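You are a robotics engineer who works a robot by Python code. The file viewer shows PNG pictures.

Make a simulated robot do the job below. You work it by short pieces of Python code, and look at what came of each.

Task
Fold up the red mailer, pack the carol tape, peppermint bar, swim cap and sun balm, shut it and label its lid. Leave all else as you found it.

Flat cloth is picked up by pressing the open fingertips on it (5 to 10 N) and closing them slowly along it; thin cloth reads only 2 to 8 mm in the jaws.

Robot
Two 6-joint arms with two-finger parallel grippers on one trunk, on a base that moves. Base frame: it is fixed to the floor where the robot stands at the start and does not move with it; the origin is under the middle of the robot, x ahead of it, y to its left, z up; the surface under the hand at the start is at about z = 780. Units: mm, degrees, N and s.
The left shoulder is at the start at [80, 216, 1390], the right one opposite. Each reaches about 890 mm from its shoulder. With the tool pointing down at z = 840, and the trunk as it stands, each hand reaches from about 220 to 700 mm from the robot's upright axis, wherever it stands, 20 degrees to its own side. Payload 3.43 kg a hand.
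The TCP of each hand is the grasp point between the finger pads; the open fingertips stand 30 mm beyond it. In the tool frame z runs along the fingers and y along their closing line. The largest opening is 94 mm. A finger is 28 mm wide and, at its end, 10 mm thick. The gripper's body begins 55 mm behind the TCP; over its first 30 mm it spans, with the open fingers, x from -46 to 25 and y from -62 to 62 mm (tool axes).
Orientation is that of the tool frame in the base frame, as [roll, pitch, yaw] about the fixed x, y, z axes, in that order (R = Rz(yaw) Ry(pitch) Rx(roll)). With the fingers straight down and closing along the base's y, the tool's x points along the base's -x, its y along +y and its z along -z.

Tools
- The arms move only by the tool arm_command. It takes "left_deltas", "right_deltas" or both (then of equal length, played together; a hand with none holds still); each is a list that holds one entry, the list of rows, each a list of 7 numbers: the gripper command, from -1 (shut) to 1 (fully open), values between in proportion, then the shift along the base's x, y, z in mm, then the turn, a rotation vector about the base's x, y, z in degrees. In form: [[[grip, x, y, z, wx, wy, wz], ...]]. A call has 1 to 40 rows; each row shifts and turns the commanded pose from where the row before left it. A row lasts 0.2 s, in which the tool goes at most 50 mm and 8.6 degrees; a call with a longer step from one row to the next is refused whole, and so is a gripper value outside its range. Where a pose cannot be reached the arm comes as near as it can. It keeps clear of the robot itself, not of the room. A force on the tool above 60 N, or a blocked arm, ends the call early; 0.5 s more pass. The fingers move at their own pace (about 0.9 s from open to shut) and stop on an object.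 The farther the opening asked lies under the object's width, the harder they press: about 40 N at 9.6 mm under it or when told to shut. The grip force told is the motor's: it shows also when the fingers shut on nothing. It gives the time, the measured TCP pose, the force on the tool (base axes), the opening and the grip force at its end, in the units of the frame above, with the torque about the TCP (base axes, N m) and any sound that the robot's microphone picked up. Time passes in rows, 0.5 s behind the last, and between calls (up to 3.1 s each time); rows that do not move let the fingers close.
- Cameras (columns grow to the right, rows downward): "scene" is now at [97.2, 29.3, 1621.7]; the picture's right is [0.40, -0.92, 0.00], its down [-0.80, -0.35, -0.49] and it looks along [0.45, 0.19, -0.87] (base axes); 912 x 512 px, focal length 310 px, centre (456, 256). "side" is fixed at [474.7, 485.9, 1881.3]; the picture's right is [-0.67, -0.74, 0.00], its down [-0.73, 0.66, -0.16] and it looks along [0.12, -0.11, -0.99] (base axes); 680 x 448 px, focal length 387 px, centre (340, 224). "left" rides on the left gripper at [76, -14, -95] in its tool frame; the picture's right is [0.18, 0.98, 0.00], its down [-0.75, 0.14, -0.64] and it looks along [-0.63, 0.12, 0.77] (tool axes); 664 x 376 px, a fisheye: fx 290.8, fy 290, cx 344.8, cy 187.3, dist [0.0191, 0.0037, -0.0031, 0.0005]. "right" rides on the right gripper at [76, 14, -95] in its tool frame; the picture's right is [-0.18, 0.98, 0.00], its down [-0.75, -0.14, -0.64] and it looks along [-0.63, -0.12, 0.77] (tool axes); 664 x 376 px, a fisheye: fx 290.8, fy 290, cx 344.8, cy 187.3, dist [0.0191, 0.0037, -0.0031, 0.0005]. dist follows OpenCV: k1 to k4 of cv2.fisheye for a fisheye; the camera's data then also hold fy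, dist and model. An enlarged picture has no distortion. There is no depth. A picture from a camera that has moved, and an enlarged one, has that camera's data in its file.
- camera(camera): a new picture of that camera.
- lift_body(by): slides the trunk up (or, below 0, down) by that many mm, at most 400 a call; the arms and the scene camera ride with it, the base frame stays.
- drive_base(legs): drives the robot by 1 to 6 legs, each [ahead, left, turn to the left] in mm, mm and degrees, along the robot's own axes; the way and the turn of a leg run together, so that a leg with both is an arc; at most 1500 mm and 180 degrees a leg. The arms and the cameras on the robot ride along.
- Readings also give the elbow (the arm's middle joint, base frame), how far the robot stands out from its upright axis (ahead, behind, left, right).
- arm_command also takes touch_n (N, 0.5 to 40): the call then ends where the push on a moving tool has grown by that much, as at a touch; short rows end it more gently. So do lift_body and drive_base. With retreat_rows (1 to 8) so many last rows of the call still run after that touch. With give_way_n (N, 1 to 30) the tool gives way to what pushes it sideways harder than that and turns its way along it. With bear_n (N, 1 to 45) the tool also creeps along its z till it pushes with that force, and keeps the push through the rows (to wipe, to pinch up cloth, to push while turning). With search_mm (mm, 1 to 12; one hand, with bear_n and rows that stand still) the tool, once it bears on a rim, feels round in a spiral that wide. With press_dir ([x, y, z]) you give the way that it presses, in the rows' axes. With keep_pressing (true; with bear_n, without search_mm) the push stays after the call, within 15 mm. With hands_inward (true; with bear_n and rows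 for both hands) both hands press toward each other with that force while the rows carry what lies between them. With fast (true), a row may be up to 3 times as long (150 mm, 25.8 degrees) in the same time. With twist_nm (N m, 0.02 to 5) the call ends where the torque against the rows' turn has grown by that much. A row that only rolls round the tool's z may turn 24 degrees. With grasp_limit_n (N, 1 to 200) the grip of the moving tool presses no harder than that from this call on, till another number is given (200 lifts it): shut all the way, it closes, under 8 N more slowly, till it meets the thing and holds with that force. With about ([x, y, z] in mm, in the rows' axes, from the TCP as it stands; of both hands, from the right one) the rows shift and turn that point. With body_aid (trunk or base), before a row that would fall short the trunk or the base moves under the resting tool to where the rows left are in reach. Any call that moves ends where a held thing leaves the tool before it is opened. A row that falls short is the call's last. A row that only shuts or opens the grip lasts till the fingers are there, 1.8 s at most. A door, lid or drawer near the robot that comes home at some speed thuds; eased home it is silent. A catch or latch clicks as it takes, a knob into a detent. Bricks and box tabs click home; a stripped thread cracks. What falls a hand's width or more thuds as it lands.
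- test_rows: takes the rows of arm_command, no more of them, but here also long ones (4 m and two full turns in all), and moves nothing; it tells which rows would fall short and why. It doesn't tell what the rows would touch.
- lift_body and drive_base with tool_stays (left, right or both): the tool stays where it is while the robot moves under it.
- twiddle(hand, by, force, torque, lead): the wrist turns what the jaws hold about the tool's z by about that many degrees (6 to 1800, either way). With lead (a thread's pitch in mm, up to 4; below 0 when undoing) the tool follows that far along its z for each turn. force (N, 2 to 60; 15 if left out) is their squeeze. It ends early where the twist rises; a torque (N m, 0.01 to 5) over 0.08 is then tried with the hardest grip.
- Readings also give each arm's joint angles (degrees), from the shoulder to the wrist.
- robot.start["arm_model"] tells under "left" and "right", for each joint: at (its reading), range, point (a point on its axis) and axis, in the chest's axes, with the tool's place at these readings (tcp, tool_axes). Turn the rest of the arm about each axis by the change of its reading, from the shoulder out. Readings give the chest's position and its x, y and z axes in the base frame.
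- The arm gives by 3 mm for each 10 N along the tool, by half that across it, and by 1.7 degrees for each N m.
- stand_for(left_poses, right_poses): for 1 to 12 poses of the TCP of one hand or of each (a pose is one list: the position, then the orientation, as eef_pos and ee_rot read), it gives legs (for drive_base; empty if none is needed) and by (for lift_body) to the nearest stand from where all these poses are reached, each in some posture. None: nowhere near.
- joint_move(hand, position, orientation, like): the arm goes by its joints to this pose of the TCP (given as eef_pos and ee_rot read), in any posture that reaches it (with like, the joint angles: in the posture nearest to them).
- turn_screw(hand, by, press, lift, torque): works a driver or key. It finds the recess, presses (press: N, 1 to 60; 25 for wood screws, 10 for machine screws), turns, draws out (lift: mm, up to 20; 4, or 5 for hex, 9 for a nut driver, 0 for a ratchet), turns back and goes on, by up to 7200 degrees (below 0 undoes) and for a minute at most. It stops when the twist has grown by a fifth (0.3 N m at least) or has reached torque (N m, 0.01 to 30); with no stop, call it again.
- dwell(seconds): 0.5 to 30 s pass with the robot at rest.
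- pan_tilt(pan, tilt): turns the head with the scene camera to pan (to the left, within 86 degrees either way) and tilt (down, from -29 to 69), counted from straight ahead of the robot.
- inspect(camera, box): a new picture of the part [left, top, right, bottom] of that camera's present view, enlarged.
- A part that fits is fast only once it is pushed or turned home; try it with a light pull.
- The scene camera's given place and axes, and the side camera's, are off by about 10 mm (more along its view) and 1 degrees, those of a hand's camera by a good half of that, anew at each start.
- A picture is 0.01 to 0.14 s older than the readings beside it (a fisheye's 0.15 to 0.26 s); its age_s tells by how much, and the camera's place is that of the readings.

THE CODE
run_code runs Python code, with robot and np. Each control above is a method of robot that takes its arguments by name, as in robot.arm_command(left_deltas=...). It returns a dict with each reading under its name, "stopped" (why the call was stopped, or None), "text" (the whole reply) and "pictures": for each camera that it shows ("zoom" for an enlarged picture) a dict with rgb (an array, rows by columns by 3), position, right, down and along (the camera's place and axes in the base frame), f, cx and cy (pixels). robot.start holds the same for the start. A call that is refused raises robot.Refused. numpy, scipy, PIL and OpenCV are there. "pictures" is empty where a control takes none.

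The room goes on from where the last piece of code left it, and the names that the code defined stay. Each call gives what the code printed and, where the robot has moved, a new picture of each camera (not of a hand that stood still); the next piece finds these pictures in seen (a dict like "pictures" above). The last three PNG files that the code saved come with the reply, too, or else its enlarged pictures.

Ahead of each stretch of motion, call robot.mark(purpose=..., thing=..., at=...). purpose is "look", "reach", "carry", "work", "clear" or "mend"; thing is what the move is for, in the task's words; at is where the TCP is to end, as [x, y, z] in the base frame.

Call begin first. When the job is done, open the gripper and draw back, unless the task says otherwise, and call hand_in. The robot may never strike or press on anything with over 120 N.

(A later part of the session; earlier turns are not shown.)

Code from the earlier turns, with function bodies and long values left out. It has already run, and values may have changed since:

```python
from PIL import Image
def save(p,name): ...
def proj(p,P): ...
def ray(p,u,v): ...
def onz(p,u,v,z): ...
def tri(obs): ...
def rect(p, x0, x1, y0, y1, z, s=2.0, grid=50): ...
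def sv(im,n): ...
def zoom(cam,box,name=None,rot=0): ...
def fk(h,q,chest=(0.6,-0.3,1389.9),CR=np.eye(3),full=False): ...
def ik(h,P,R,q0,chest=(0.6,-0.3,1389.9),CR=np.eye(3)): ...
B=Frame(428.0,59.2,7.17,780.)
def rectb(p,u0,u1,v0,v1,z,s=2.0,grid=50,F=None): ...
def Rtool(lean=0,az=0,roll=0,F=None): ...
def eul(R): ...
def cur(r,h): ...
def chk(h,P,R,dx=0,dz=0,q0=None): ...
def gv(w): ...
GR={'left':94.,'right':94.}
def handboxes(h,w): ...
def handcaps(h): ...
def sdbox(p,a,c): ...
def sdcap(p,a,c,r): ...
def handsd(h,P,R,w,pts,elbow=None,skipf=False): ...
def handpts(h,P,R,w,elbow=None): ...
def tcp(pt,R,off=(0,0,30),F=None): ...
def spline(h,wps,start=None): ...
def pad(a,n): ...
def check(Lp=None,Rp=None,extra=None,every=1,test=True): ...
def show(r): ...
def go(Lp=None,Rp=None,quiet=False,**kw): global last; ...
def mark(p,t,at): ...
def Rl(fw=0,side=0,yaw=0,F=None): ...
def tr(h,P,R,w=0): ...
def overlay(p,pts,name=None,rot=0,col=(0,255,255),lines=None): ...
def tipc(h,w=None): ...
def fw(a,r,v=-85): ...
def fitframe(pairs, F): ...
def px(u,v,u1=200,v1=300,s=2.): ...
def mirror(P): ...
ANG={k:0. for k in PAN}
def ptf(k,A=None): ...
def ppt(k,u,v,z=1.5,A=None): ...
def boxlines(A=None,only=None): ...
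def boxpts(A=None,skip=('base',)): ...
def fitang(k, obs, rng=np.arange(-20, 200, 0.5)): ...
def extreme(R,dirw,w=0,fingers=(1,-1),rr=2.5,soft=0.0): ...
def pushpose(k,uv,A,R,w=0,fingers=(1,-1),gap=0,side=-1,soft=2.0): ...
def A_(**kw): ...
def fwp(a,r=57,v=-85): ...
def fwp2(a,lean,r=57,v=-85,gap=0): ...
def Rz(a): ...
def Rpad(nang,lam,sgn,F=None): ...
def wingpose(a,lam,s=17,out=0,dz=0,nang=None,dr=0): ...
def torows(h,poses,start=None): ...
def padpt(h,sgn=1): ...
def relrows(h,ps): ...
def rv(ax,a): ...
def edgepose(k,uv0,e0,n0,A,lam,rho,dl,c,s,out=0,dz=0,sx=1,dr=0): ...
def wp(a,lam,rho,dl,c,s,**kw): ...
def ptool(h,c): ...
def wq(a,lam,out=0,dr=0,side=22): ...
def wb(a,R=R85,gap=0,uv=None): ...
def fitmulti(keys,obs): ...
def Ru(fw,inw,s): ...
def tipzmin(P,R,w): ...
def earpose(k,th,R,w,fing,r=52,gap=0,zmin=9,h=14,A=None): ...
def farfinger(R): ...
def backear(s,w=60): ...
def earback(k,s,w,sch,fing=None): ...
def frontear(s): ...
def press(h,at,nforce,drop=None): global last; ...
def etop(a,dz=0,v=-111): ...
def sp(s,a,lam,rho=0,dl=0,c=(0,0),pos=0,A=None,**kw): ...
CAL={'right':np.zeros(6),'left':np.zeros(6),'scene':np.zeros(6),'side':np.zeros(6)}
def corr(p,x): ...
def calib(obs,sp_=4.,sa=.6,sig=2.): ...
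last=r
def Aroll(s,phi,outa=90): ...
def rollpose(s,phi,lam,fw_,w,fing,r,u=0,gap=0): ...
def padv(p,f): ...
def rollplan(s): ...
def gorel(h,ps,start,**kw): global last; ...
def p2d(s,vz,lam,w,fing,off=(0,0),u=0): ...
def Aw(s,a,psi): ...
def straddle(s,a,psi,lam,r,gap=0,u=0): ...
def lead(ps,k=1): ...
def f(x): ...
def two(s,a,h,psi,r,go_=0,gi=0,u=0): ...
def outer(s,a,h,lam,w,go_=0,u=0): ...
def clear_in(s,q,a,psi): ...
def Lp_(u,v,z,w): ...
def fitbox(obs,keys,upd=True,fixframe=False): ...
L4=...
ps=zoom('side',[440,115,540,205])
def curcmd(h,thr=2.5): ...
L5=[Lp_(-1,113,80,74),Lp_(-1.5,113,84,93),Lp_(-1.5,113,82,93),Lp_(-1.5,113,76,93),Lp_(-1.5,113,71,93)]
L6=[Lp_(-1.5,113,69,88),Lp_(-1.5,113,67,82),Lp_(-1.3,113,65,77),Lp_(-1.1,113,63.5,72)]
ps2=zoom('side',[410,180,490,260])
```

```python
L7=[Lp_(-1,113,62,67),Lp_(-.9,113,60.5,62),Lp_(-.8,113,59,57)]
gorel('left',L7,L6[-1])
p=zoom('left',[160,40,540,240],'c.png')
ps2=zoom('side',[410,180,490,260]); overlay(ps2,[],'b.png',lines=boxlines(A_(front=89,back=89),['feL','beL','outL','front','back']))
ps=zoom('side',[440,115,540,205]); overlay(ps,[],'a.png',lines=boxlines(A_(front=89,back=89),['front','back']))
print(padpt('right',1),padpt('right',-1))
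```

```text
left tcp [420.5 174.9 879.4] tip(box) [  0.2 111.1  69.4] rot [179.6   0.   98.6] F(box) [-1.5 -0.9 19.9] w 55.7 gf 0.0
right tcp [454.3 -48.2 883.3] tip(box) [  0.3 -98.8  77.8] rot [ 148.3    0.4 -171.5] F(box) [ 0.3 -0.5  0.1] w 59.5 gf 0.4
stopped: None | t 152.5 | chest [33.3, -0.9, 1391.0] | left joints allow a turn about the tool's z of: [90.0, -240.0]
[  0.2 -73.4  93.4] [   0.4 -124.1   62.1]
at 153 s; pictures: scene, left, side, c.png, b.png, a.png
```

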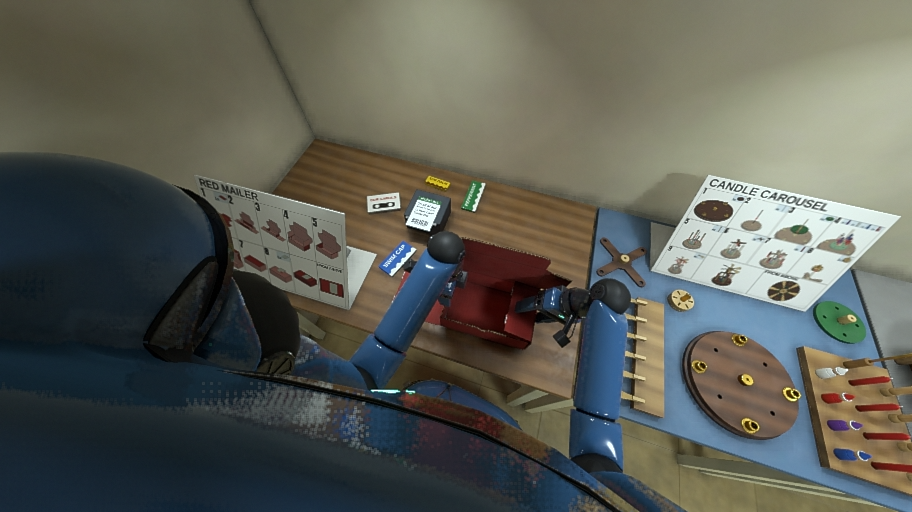

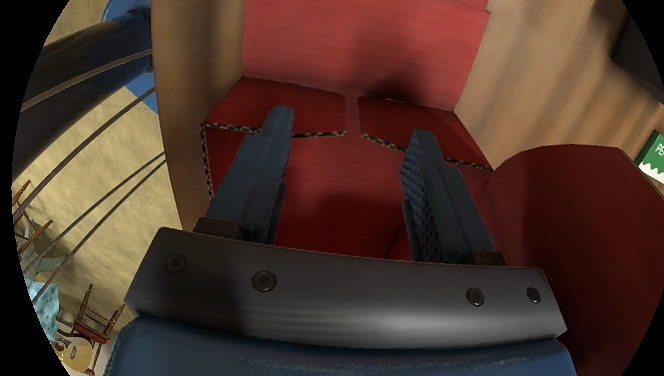

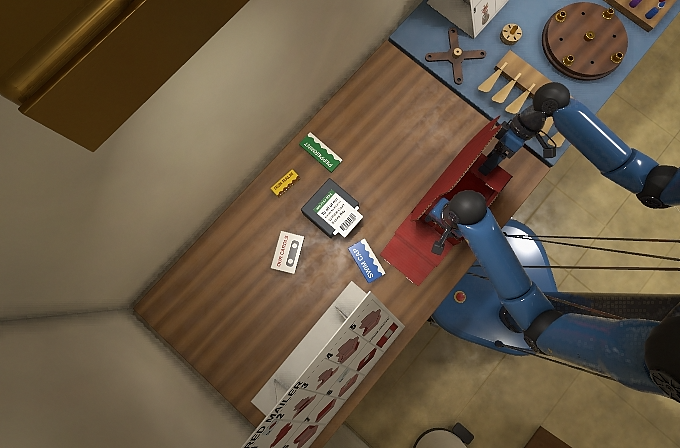

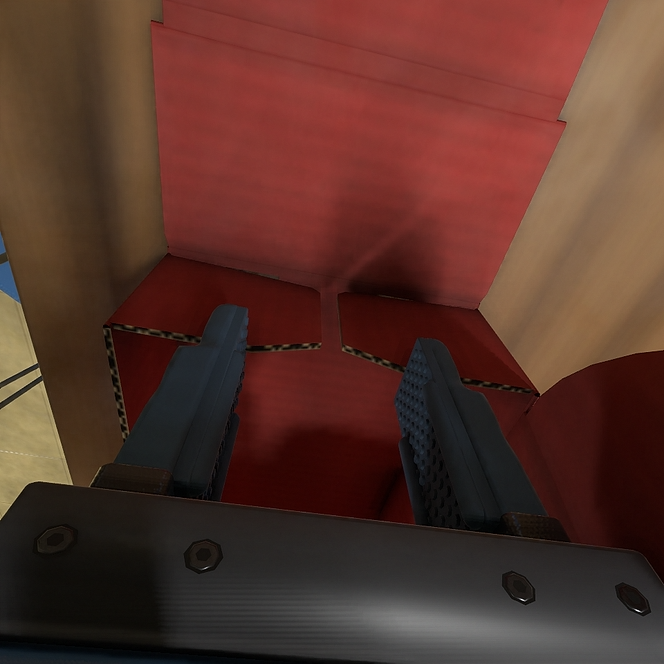

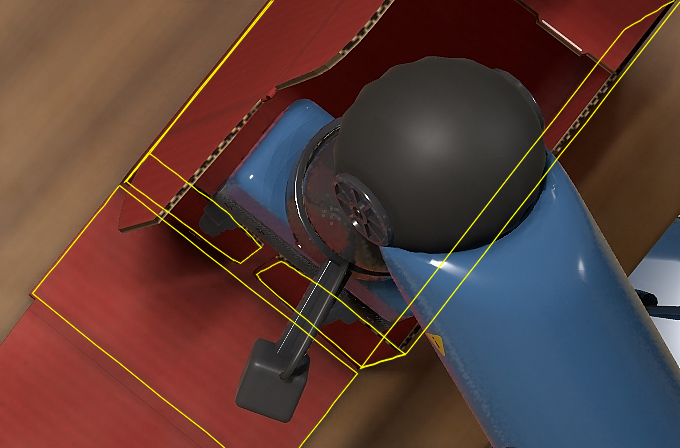

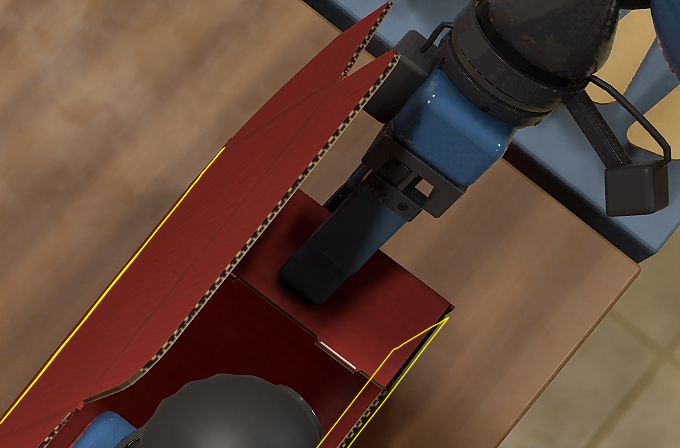

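```python
ANG.update(front=90,back=90,lid=7)
def down(s,psi,r,a=90,go_=0.3,u=0):
    n_='L' if s==1 else 'R'; I=ppt('in'+n_,u,s*(198+r),-1.2,Aw(s,a,psi))
    vi=I[1]+s*1.2; w=(119.5+go_)-s*vi
    return p2d(s,(vi,I[2]-1.2),0,w,-s,(0,0),u)
S4=[]
for a,psi in [(87.5,175),(89,186),(89.5,197)]:
    q,l=two(-1,a,61,psi,48); S4.append(q); print(psi,round(l,1),round(q[2],1),padv(q,-1).round(1),padv(q,1).round(1))
for psi in (209,221,232,242,251):
    q=down(-1,psi,48); S4.append(q); print(psi,round(q[2],1),padv(q,-1).round(1),padv(q,1).round(1))
check(None,S4,extra={k:v for k,v in boxpts().items() if k in ('lid','flap','wingR','front','back')})
overlay(ps,[],'a.png',lines=boxlines(ANG,['lid','flap','wingR']))
```

```text
175 24.0 57.1 [  -0.  -121.8   61.7] [ -0.  -69.6  85. ]
186 14.5 55.1 [   0.  -120.3   61.6] [  0.  -67.   75.4]
197 5.0 52.7 [   0.  -119.9   61.4] [  0.  -67.4  65.9]
209 49.9 [  -0.  -119.8   55.9] [ -0.  -69.9  55.9]
221 45.0 [   0.  -119.8   46.7] [  0.  -74.8  46.7]
232 38.9 [   0.  -119.8   39.4] [  0.  -80.9  39.4]
242 32.3 [   0.  -119.8   33.9] [  0.  -87.5  33.9]
251 25.7 [  -0.  -119.8   29.9] [  0.  -94.1  29.9]
right n 8 ikerr 0.0 qmin [ -29.1    1.5    0.    94.6    0.  -103.3   11.1] qmax [-14.8   5.1   0.  102.   24.3 -98.9  20.5] dq 9.8 step 9.5 9.6
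   {'table': (30, 7), 'lid': (10, 2), 'flap': (3, 4), 'wingR': (10, 1)}
   hands apart 100 at 3
    every row is in reach
at 153 s; pictures: scene, side, a.png
```

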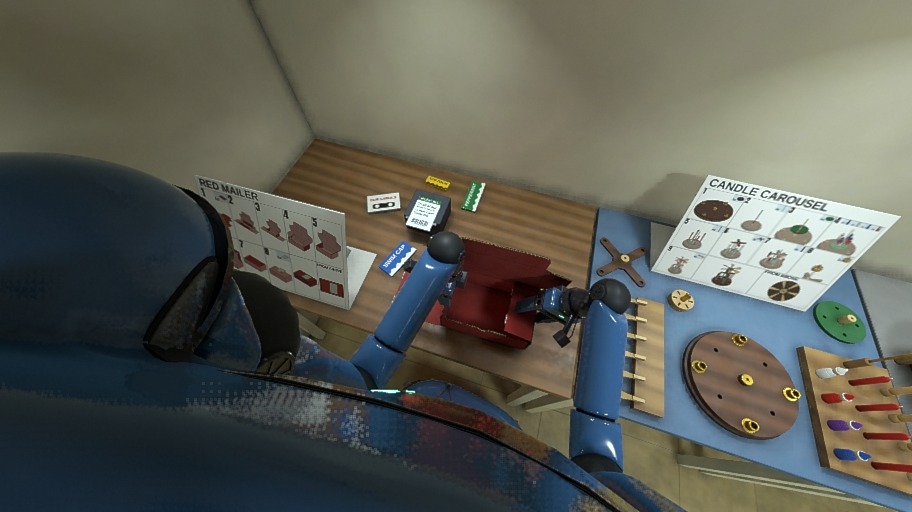

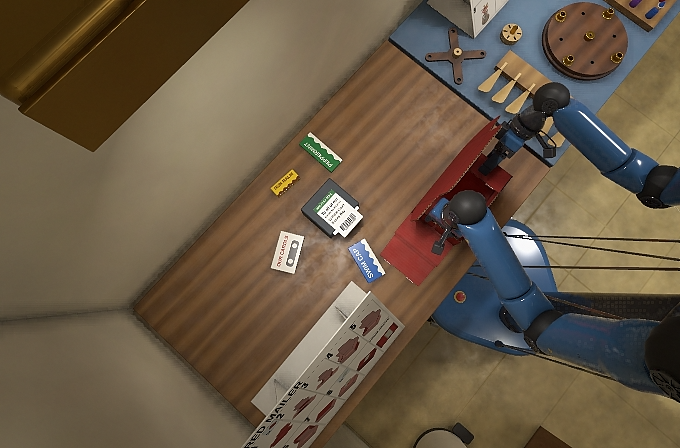

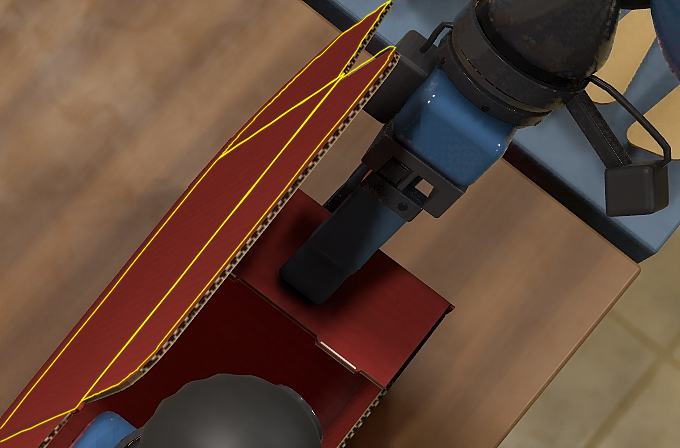

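```python
S4=[two(-1,a,61,psi,48)[0] for a,psi in [(87,173),(88,181),(89,190),(89.5,199)]]+[down(-1,psi,48) for psi in (210,221,232,242,251)]
S4=lead(S4)
mark('work','red mailer: right inner wall',S4[-1][0])
go(None,S4)
print(padpt('right',1),padpt('right',-1))
ps=zoom('side',[440,115,540,205]); overlay(ps,[],'a.png',lines=boxlines(Aw(-1,90,251),['outR','inR']))
pr=robot.camera(camera='right')['pictures']['right']; prc=corr(pr,CAL['right'])
im=overlay(prc,[],None,lines=boxlines(Aw(-1,90,251),['outR','inR'])); Image.fromarray(im).resize((1328,752),Image.BICUBIC).save('c.png')
```

```text
left tcp [421.5 176.8 880.7] tip(box) [  1.4 112.9  70.7] rot [179.7   0.   98.5] F(box) [-1.   0.7  2.8] w 57.0 gf 0.0
right tcp [453.7 -32.6 863.8] tip(box) [  1.7 -99.5  53.8] rot [-179.    -0.3 -171.5] F(box) [-0.4 -0.8  0.2] w 30.4 gf 2.1
stopped: stopped in row 7 (left hand): the force on the tool passed its limit at 76 N (the readings are from after the stop); the commanded pose is now the measured one | t 154.3 | chest [35.7, 0.8, 1389.2] | right joints allow a turn about the tool's z of: [150.0, -190.0] stops so far: 1, the hardest at 76 N stopped in row 7 (left hand): the force on the tool passed its limit at 76 N (the readings are from after the stop); the commanded pose is now the measured one
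[  1.7 -84.3  53.5] [   1.6 -114.7   54.1]
at 154 s; hardest force stop 76 N; pictures: scene, right, side, a.png, c.png
```

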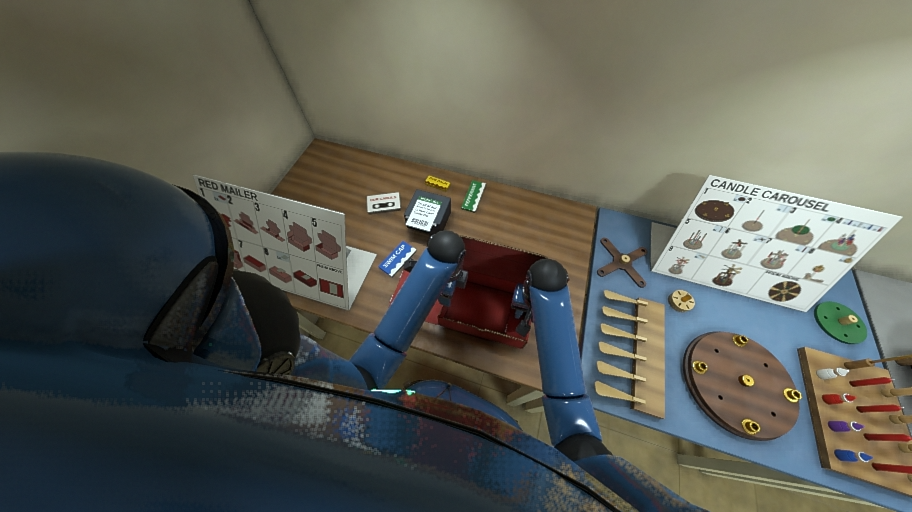

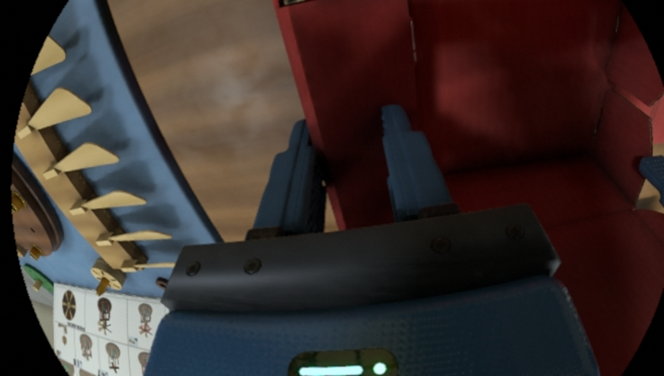

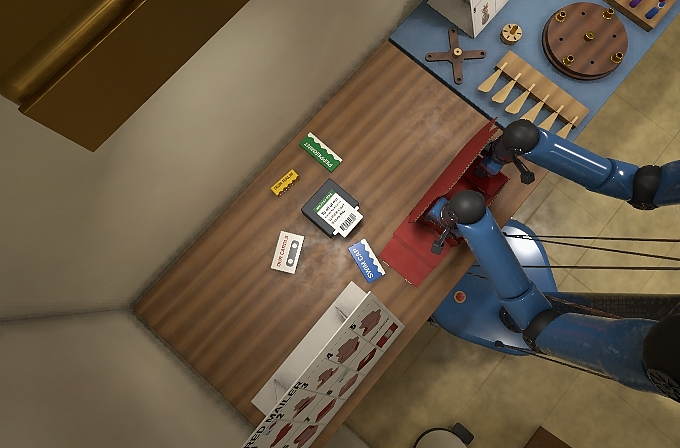

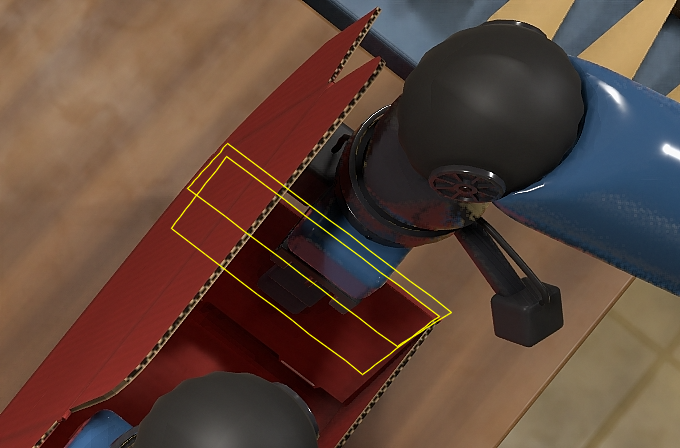

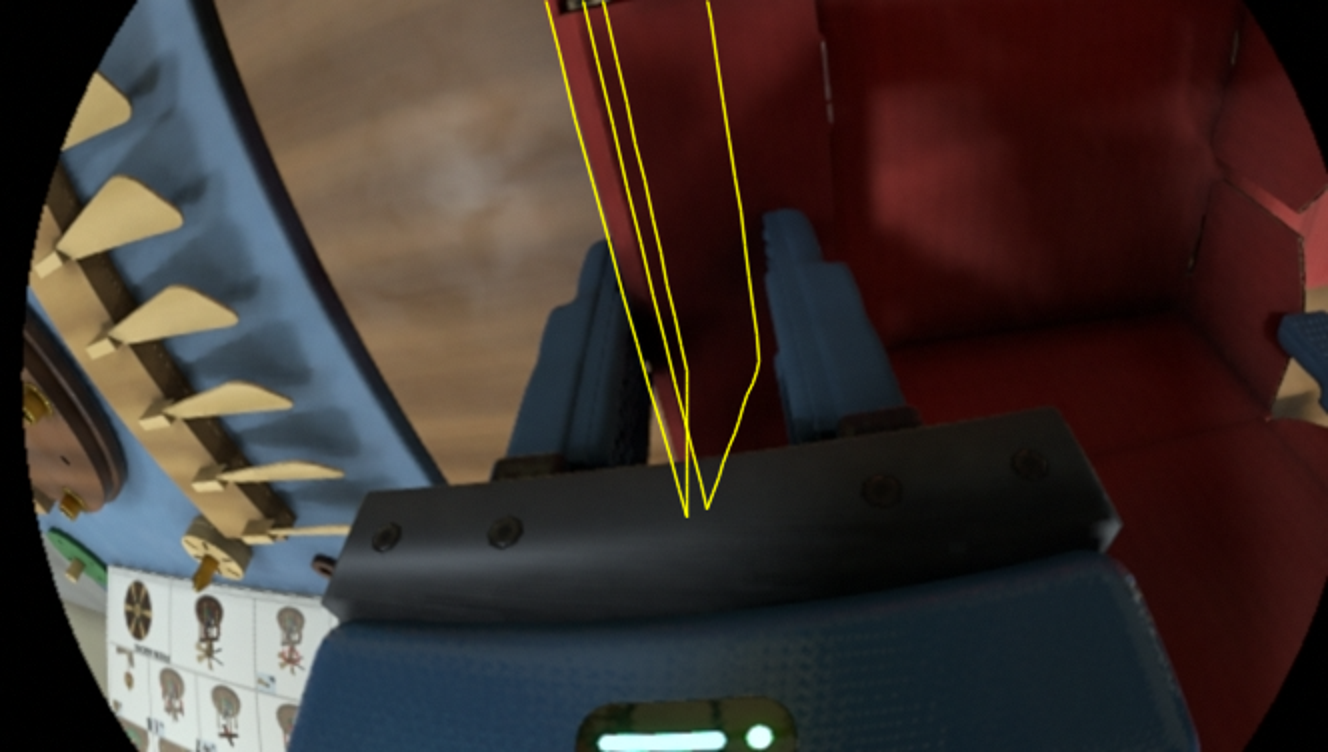

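```python
p=zoom('left',[160,40,540,240],'c.png')
ps=zoom('side',[380,200,470,290]); overlay(ps,[],'a.png',lines=boxlines(ANG,['outL','inL']))
pc=zoom('scene',[420,260,560,360],'b.png')
print(last['text'])
```

```text
t: 154.3
left_eef_pos: [421.5, 176.8, 880.7]
left_ee_rot: [179.7, 0.0, 98.5]
left_ft_force: [-1.1, 0.5, 2.8]
left_wrist_torque: [0.0, -0.03, -0.01]
left_grip_width: 57.0
left_grip_force: 0.0
left_joint angles: [-7.3, -6.8, 0.0, 114.2, -0.1, -107.1, -74.2]
left_elbow: [109.1, 218.6, 1027.4]
right_eef_pos: [453.7, -32.6, 863.8]
right_ee_rot: [-179.0, -0.3, -171.5]
right_ft_force: [-0.3, -0.9, 0.2]
right_wrist_torque: [0.03, 0.04, 0.01]
right_grip_width: 30.4
right_grip_force: 2.1
right_joint angles: [-28.9, 5.0, 0.0, 98.3, -0.8, -103.8, 20.1]
right_elbow: [177.5, -184.5, 1029.7]
right joints allow a turn about the tool's z of: [150.0, -190.0]
trunk travel left (down, up): [-722.0, 118.0]
robot x, y, heading: [33.8, -0.1, -0.1]
stands out: [470.0, 361.0, 305.0, 310.0]
chest position: [35.7, 0.8, 1389.2]
chest axes: [[1.0, -0.0009, -0.0006], [0.0009, 1.0, -0.0003], [0.0006, 0.0003, 1.0]]
head pan, tilt: [23.6, 60.9]
stops so far: 1, the hardest at 76 N
stopped in row 7 (left hand): the force on the tool passed its limit at 76 N (the readings are from after the stop); the commanded pose is now the measured one
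at 154 s; pictures: c.png, a.png, b.png
```

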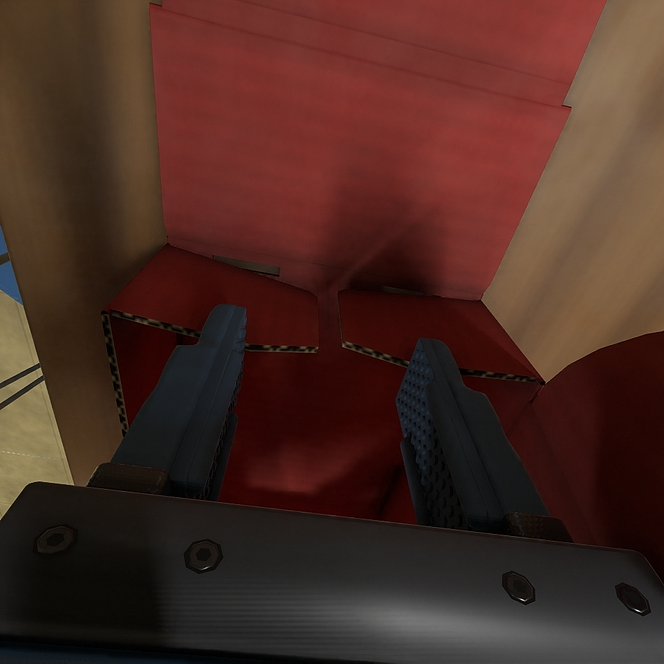

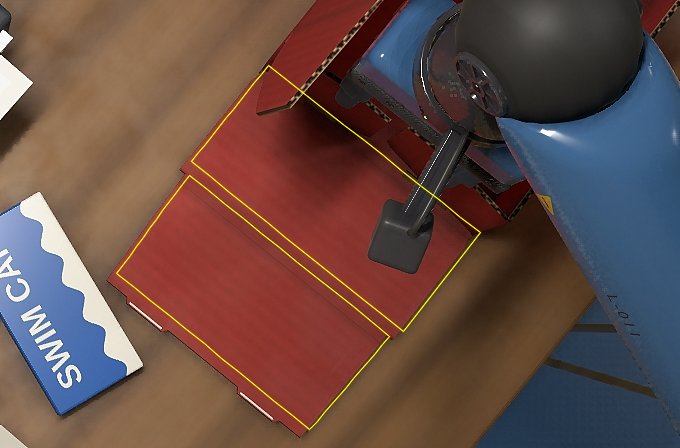

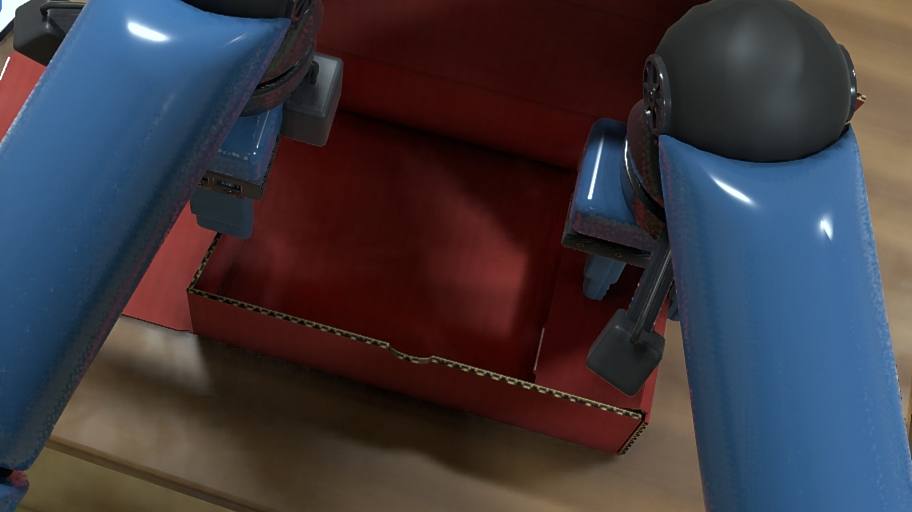

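```python
ps=zoom('side',[380,200,470,290],'a.png'); ps3=zoom('side',[465,140,525,215],'b.png'); pz=zoom('right',[230,0,450,200],'c.png')
```

```text
at 154 s; pictures: a.png, b.png, c.png
```

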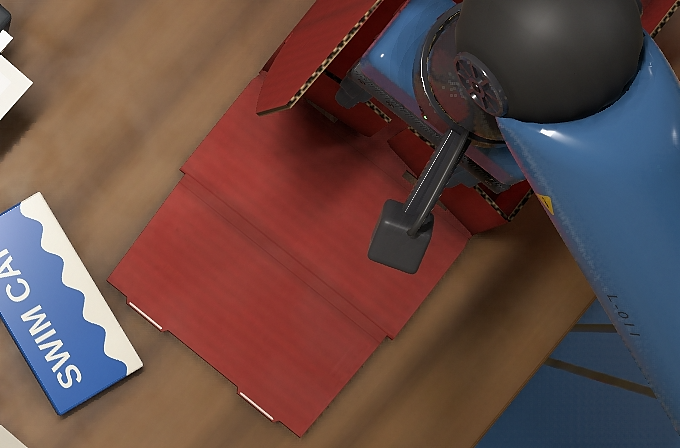

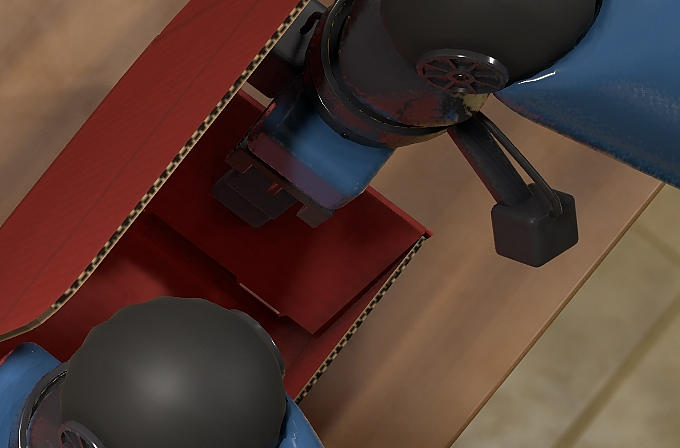

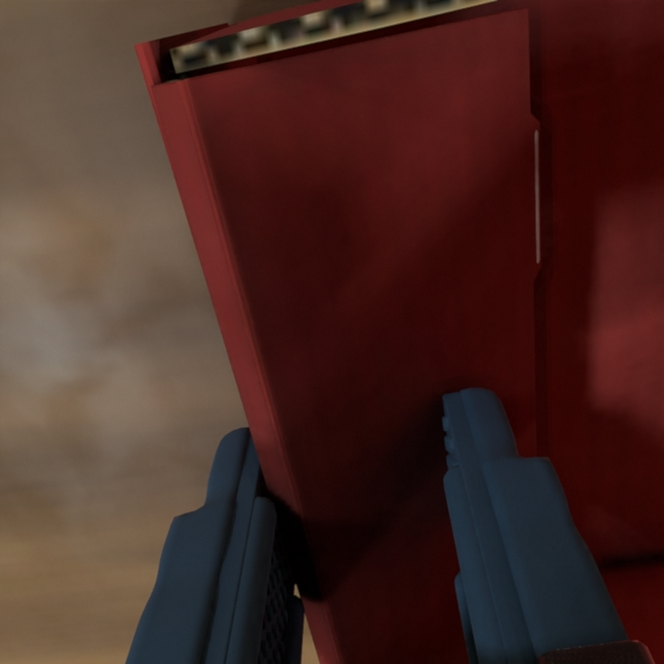

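```python
obs=[(ps,'inL',(69.5,268.5),3,(108,280)),(ps,'inL',(-69.5,268.5),3,(301,436)),(ps,'outL',(76.5,191),3,(180,169)),(ps,'outL',(-76.5,191),3,(392,339)),(ps,'outL',(-76.5,118),3,(472,236)),(ps,'outL',(76.5,118),3,(262,70)),
 (ps,'front',(-148,115),1.5,(509,219)),(ps3,'front',(-148,-115),1.5,(426,238))]
fitbox(obs,['front'])
Pi=padpt('right',1); print(Pi,padpt('right',-1))
r0=np.hypot(Pi[1]+111,Pi[2]-75.5); print('r',r0,'psi',180+np.degrees(np.arctan2(75.5-Pi[2],Pi[1]+111)))
for psi in (228,236,243,250,256,262,268):
    q=down(-1,psi,r0+1,u=Pi[0]); print(psi,round(q[2],1),padv(q,-1).round(1),padv(q,1).round(1))
```

```text
shift(box) [1.4 6.4] yaw 8.51 {'front': np.float64(90.8)} res mm [-0.4 -0.6 -0.4  0.3  1.2 -1.   1.1 -0.8 -0.5  1.6 -1.2  0.7  0.4  0.3
 -0.2 -0.5]
[  0.4 -90.8  53.5] [   0.4 -121.2   54.1]
r 29.863983172997127 psi 227.3362683912559
228 29.8 [   0.4 -119.8   54.7] [  0.4 -90.   54.7]
236 26.8 [   0.4 -119.8   51.3] [  0.4 -93.   51.3]
243 23.8 [   0.4 -119.8   48.7] [  0.4 -96.   48.7]
250 20.6 [   0.4 -119.8   46.4] [  0.4 -99.2  46.4]
256 17.6 [   0.4 -119.8   44.9] [   0.4 -102.2   44.9]
262 14.6 [   0.4 -119.8   43.6] [   0.4 -105.2   43.6]
268 11.4 [   0.4 -119.8   42.7] [   0.4 -108.4   42.7]
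at 154 s; pictures: none, as the robot has not moved
```

```python
GR['left']=57; GR['right']=30
mark('work','red mailer: hold the walls upright',cur(last,'left')[0])
press('left',[0,0,0],10,drop=0)
S5=[p2d(-1,(-120.6,z),0,w,-1,u=.4) for z,w in [(52.5,26.5),(50,23),(47.5,19.5),(45.5,16),(44,12.5),(43.5,9),(43,5),(43,5)]]
mark('work','red mailer: right inner wall',S5[-1][0])
go(None,S5)
print(padpt('right',1),padpt('right',-1))
pz=zoom('right',[230,0,450,200],'c.png'); ps3=zoom('side',[465,140,525,215],'b.png')
```

```text
left tcp [421.4 176.4 880.3] tip(box) [ -0.2 106.1  70.3] rot [179.6  -0.1  98.5] F(box) [-1.6  0.7  9.6] w 56.6 gf 0.1
right tcp [453.5 -32.2 864.3] tip(box) [   0.4 -105.4   54.3] rot [-179.3    0.  -171.5] F(box) [ 1.7 -0.3  0.7] w 32.5 gf 1.9
stopped: None | t 155.5 | chest [33.7, 1.0, 1390.2] | left joints allow a turn about the tool's z of: [90.0, -240.0] stops so far: 1, the hardest at 76 N
left tcp [421.2 177.2 880.3] tip(box) [ -0.3 106.8  70.3] rot [179.5   0.2  98.6] F(box) [ 1.8 -2.5 10. ] w 56.1 gf 0.1
right tcp [454.9 -43.  859.9] tip(box) [   0.3 -115.8   49.9] rot [ 179.8    0.1 -171.6] F(box) [-1.7  3.4 16. ] w 10.7 gf 23.2
stopped: None | t 157.2 | chest [32.9, 1.3, 1390.4] | right joints allow a turn about the tool's z of: [150.0, -190.0] stops so far: 1, the hardest at 76 N
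[   0.3 -110.4   49.9] [   0.2 -121.1   49.9]
at 158 s; pictures: scene, right, side, c.png, b.png
```

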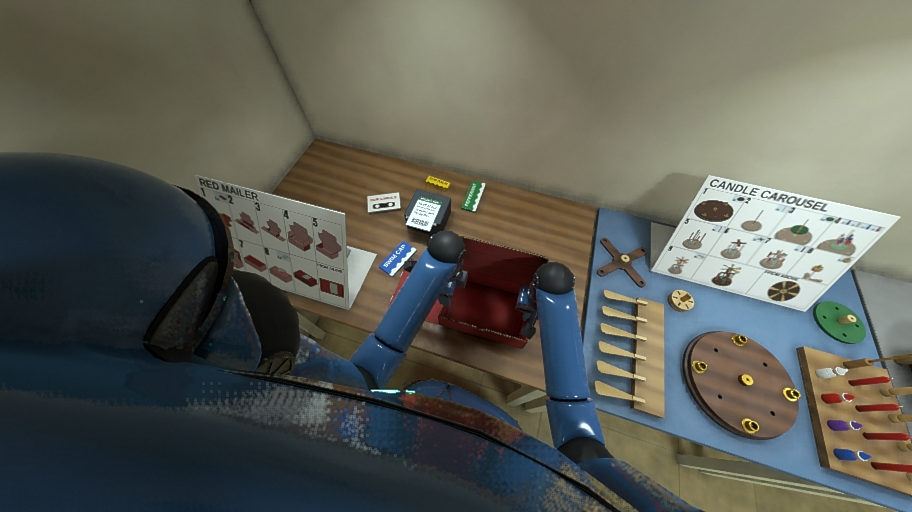

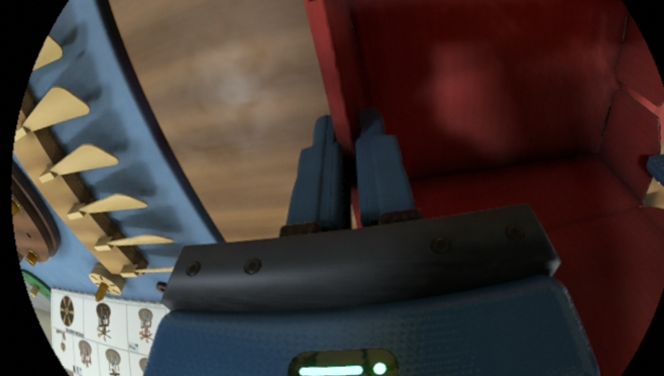

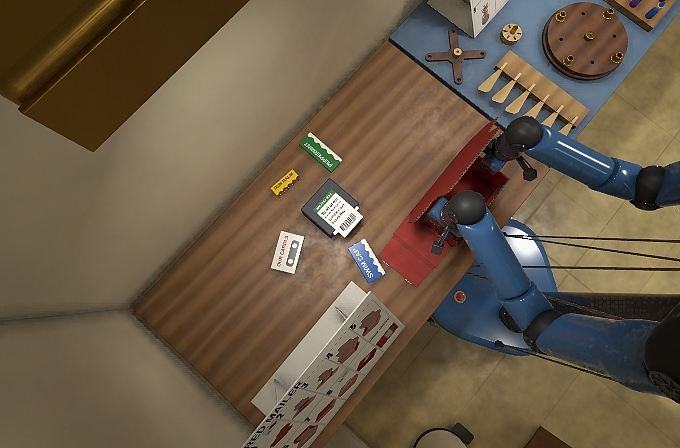

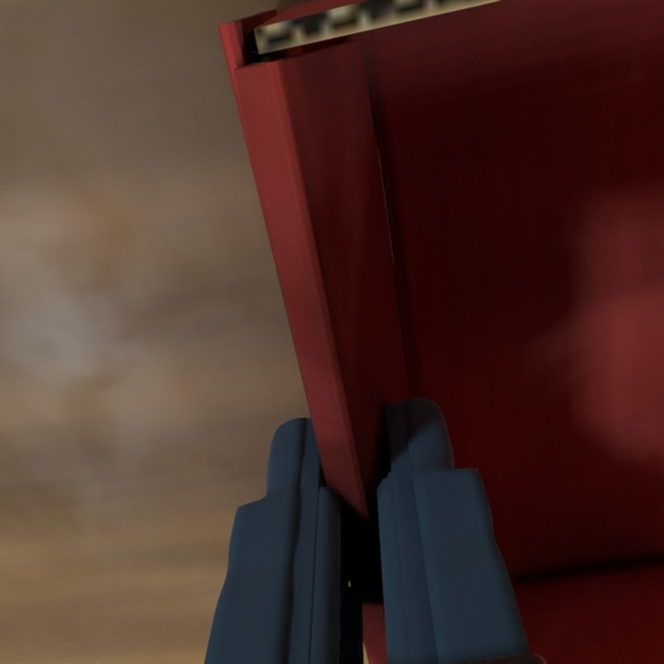

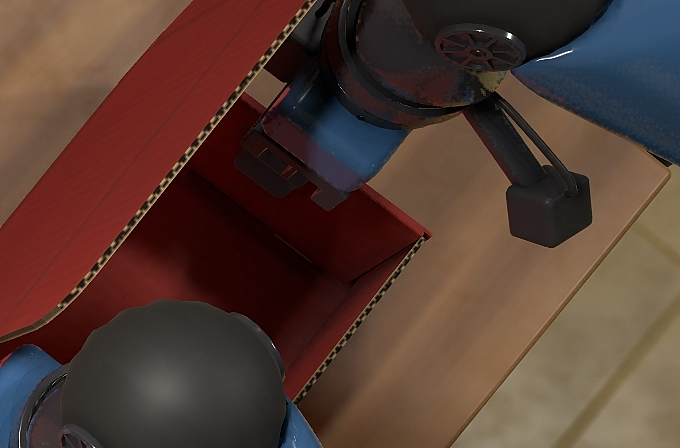

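```python
def gam(p,name,g=0.5):
    im=(255*(p['rgb']/255.)**g).astype(np.uint8); Image.fromarray(im).save(name); return im
pz=zoom('right',[310,0,400,90]); gam(pz,'c.png')
ps3=zoom('side',[475,160,510,195]); gam(ps3,'b.png')
pc=zoom('scene',[495,305,545,355]); gam(pc,'a.png')
print(last['text'][-600:])
```

```text
]
right_ft_force: [-2.2, 3.1, 16.0]
right_wrist_torque: [0.22, 0.03, -0.01]
right_grip_width: 10.7
right_grip_force: 23.2
right_joint angles: [-26.8, 4.2, 0.0, 98.2, 0.2, -102.4, 18.3]
right_elbow: [170.3, -184.2, 1031.7]
right joints allow a turn about the tool's z of: [150.0, -190.0]
trunk travel left (down, up): [-722.0, 118.0]
robot x, y, heading: [33.6, -0.1, -0.1]
stands out: [470.0, 361.0, 305.0, 309.0]
chest position: [32.9, 1.3, 1390.4]
chest axes: [[1.0, -0.0007, 0.0017], [0.0007, 1.0, -0.0005], [-0.0017, 0.0005, 1.0]]
head pan, tilt: [23.6, 60.9]
stops so far: 1, the hardest at 76 N
at 158 s; pictures: c.png, b.png, a.png
```

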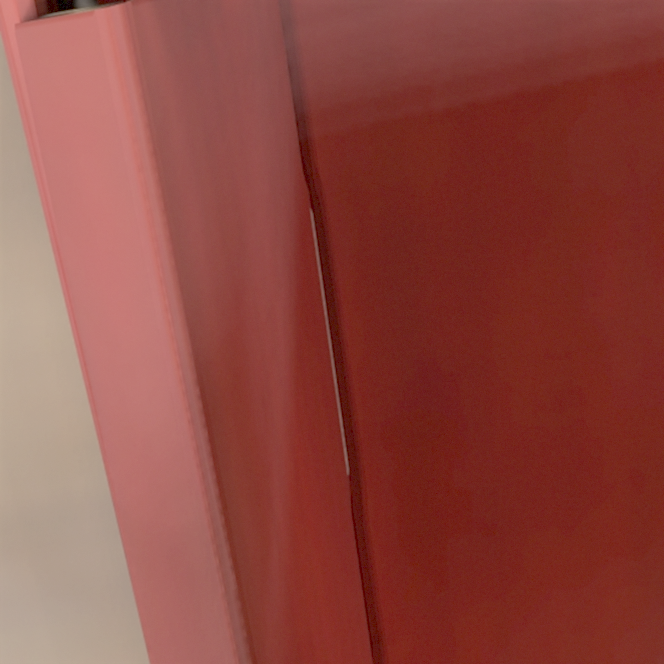

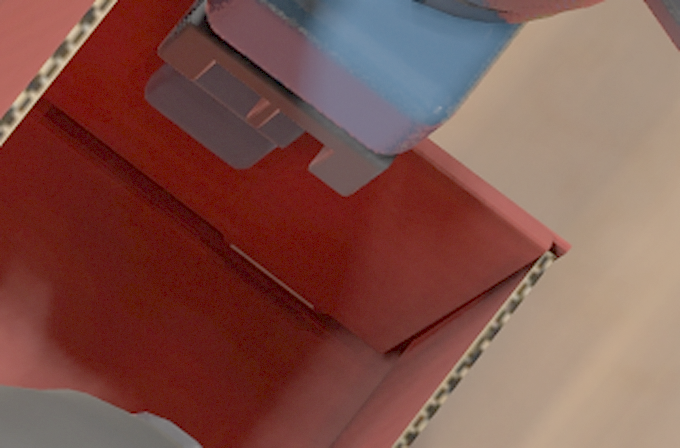

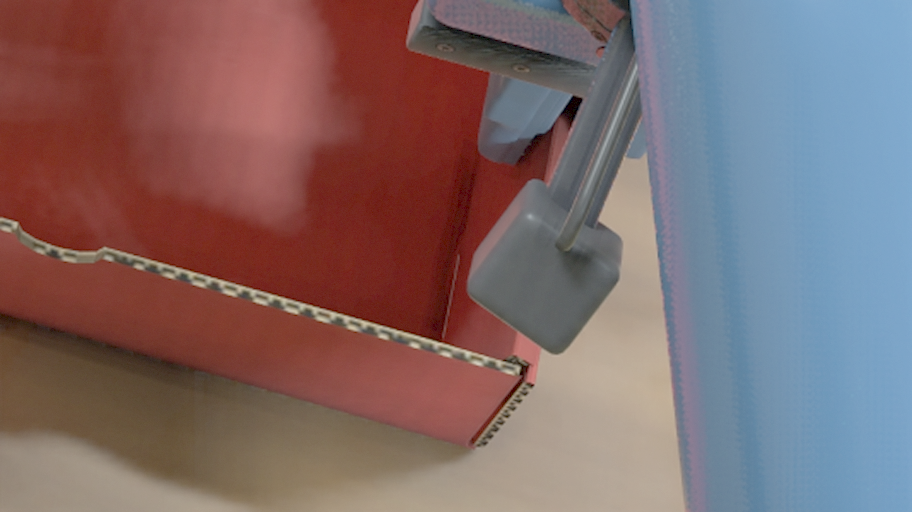

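```python
for q in [(231,245),(312,307),(386,352)]: print(B.b(onz(ps3,*q,785)))
for q in [(548,247),(570,248),(420,152),(432,142)]: print(B.b(onz(ps3,*q,780+76)))
pzc=corr(pz,CAL['right'])
for q in [(311,210),(348,473)]: print(B.b(onz(pzc,*q,785)))
for q in [(20,22),(128,3),(245,660),(148,660)]: print(B.b(onz(pzc,*q,780+76)))
```

```text
[ -28.5 -103.8    5. ]
[ -51.3 -103.7    5. ]
[ -70.5 -105.9    5. ]
[ -72.7 -113.6   76. ]
[ -76.5 -116.4   76. ]
[ -39.3 -113.3   76. ]
[ -40.  -116.7   76. ]
[ -50.1 -105.5    5. ]
[ -26.8 -105.2    5. ]
[ -71.  -120.8   76. ]
[ -70.8 -115.1   76. ]
[ -36.1 -115.1   76. ]
[ -37.2 -121.4   76. ]
at 158 s; pictures: none, as the robot has not moved
```

```python
S6=[p2d(-1,(-115.2,z),0,0,-1,u=.4) for z in (47,50,50,50)]
gorel('right',S6,S5[-1])
print(last['text'][-200:])
pz=zoom('right',[310,0,400,90]); gam(pz,'c.png')
ps3=zoom('side',[475,160,510,195]); gam(ps3,'b.png')
```

```text
left tcp [421.3 176.5 880.2] tip(box) [ -0.4 106.3  70.2] rot [179.7  -0.2  98.4] F(box) [-0.3  0.3 10.1] w 56.5 gf 0.0
right tcp [453.6 -42.4 860.4] tip(box) [  -0.9 -115.2   50.4] rot [-179.9    0.1 -171.8] F(box) [-0.6 -1.1 -0.3] w 9.7 gf 38.2
stopped: None | t 159.1 | chest [35.0, -0.0, 1391.0] | right joints allow a turn about the tool's z of: [150.0, -190.0] stops so far: 1, the hardest at 76 N
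05.0, 310.0]
chest position: [35.0, -0.0, 1391.0]
chest axes: [[1.0, -0.0013, 0.0007], [0.0013, 1.0, 0.0005], [-0.0007, -0.0005, 1.0]]
head pan, tilt: [23.6, 60.9]
stops so far: 1, the hardest at 76 N
at 159 s; pictures: scene, side, c.png, b.png
```

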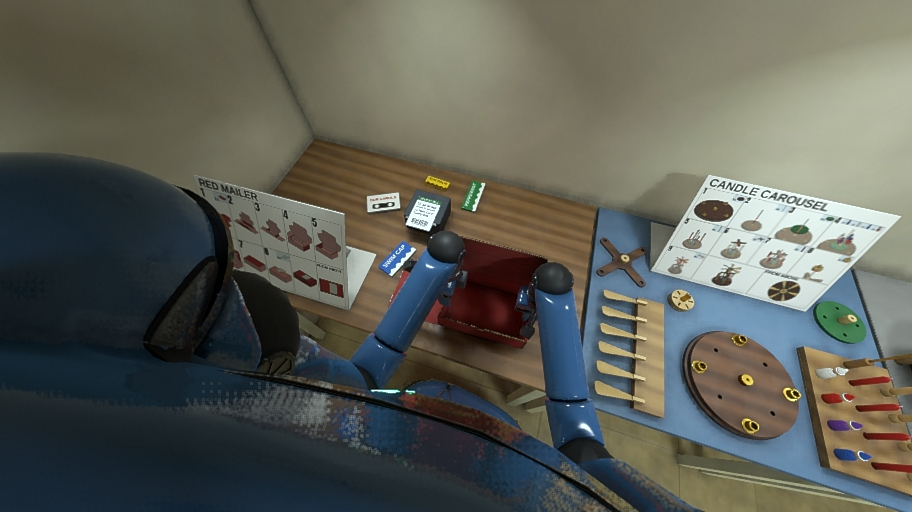

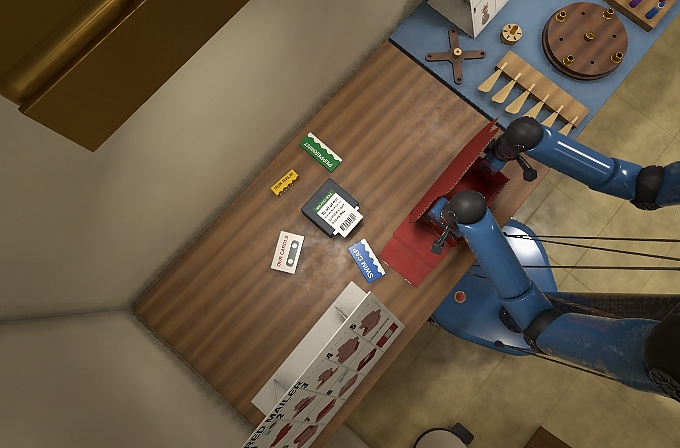

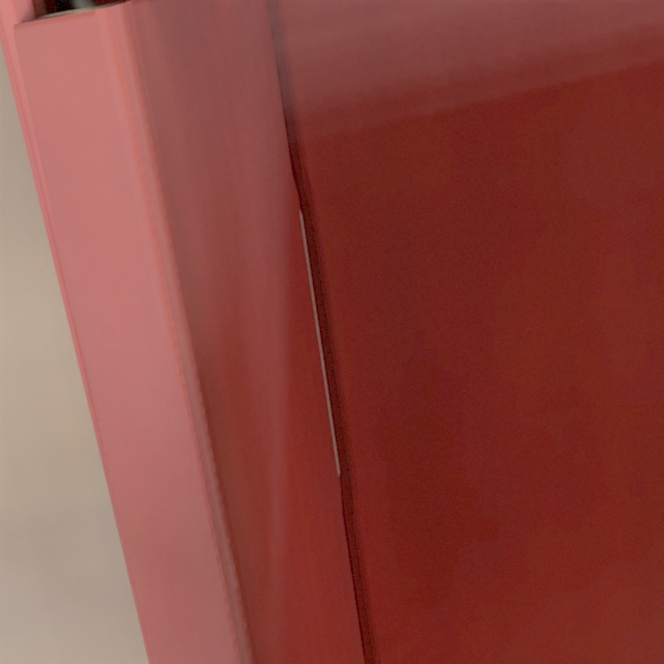

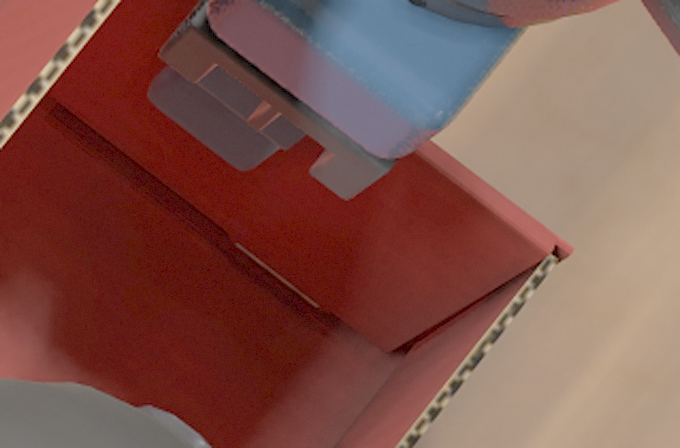

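```python
def pc_(vc,z,w,s=-1,u=.4): R=Rl(0,0,0); return (tcp([u,vc,z],R),R,w)
S7=[pc_(-114.8,50,18),pc_(-113,49,18),pc_(-112.6,36,18),pc_(-112.6,19,18),pc_(-112.6,9,14),pc_(-114,9,8),pc_(-114.8,9,0),pc_(-114.8,9,0)]
mark('work','red mailer: right tabs',S7[-1][0])
gorel('right',S7,S6[-1])
print(last['text'][-300:])
pz=zoom('right',[310,0,460,150]); gam(pz,'c.png')
ps3=zoom('side',[475,160,510,195]); gam(ps3,'b.png')
```

```text
left tcp [420.8 176.7 879.4] tip(box) [ -0.9 106.5  69.4] rot [179.7  -0.1  98.4] F(box) [-0.2 -1.9 10.5] w 56.7 gf 0.0
right tcp [455.8 -43.1 821.3] tip(box) [   1.1 -116.2   11.3] rot [-179.9    0.1 -171.8] F(box) [ 2.9 -2.   6.3] w 12.7 gf 40.3
stopped: None | t 161.1 | chest [35.0, 0.1, 1391.0] | right joints allow a turn about the tool's z of: [150.0, -190.0] stops so far: 1, the hardest at 76 N
left (down, up): [-722.0, 118.0]
robot x, y, heading: [33.7, -0.3, -0.2]
stands out: [471.0, 361.0, 305.0, 310.0]
chest position: [35.0, 0.1, 1391.0]
chest axes: [[1.0, -0.0011, 0.0008], [0.0011, 1.0, 0.0004], [-0.0008, -0.0004, 1.0]]
head pan, tilt: [23.6, 60.9]
stops so far: 1, the hardest at 76 N
at 162 s; pictures: scene, right, side, c.png, b.png
```

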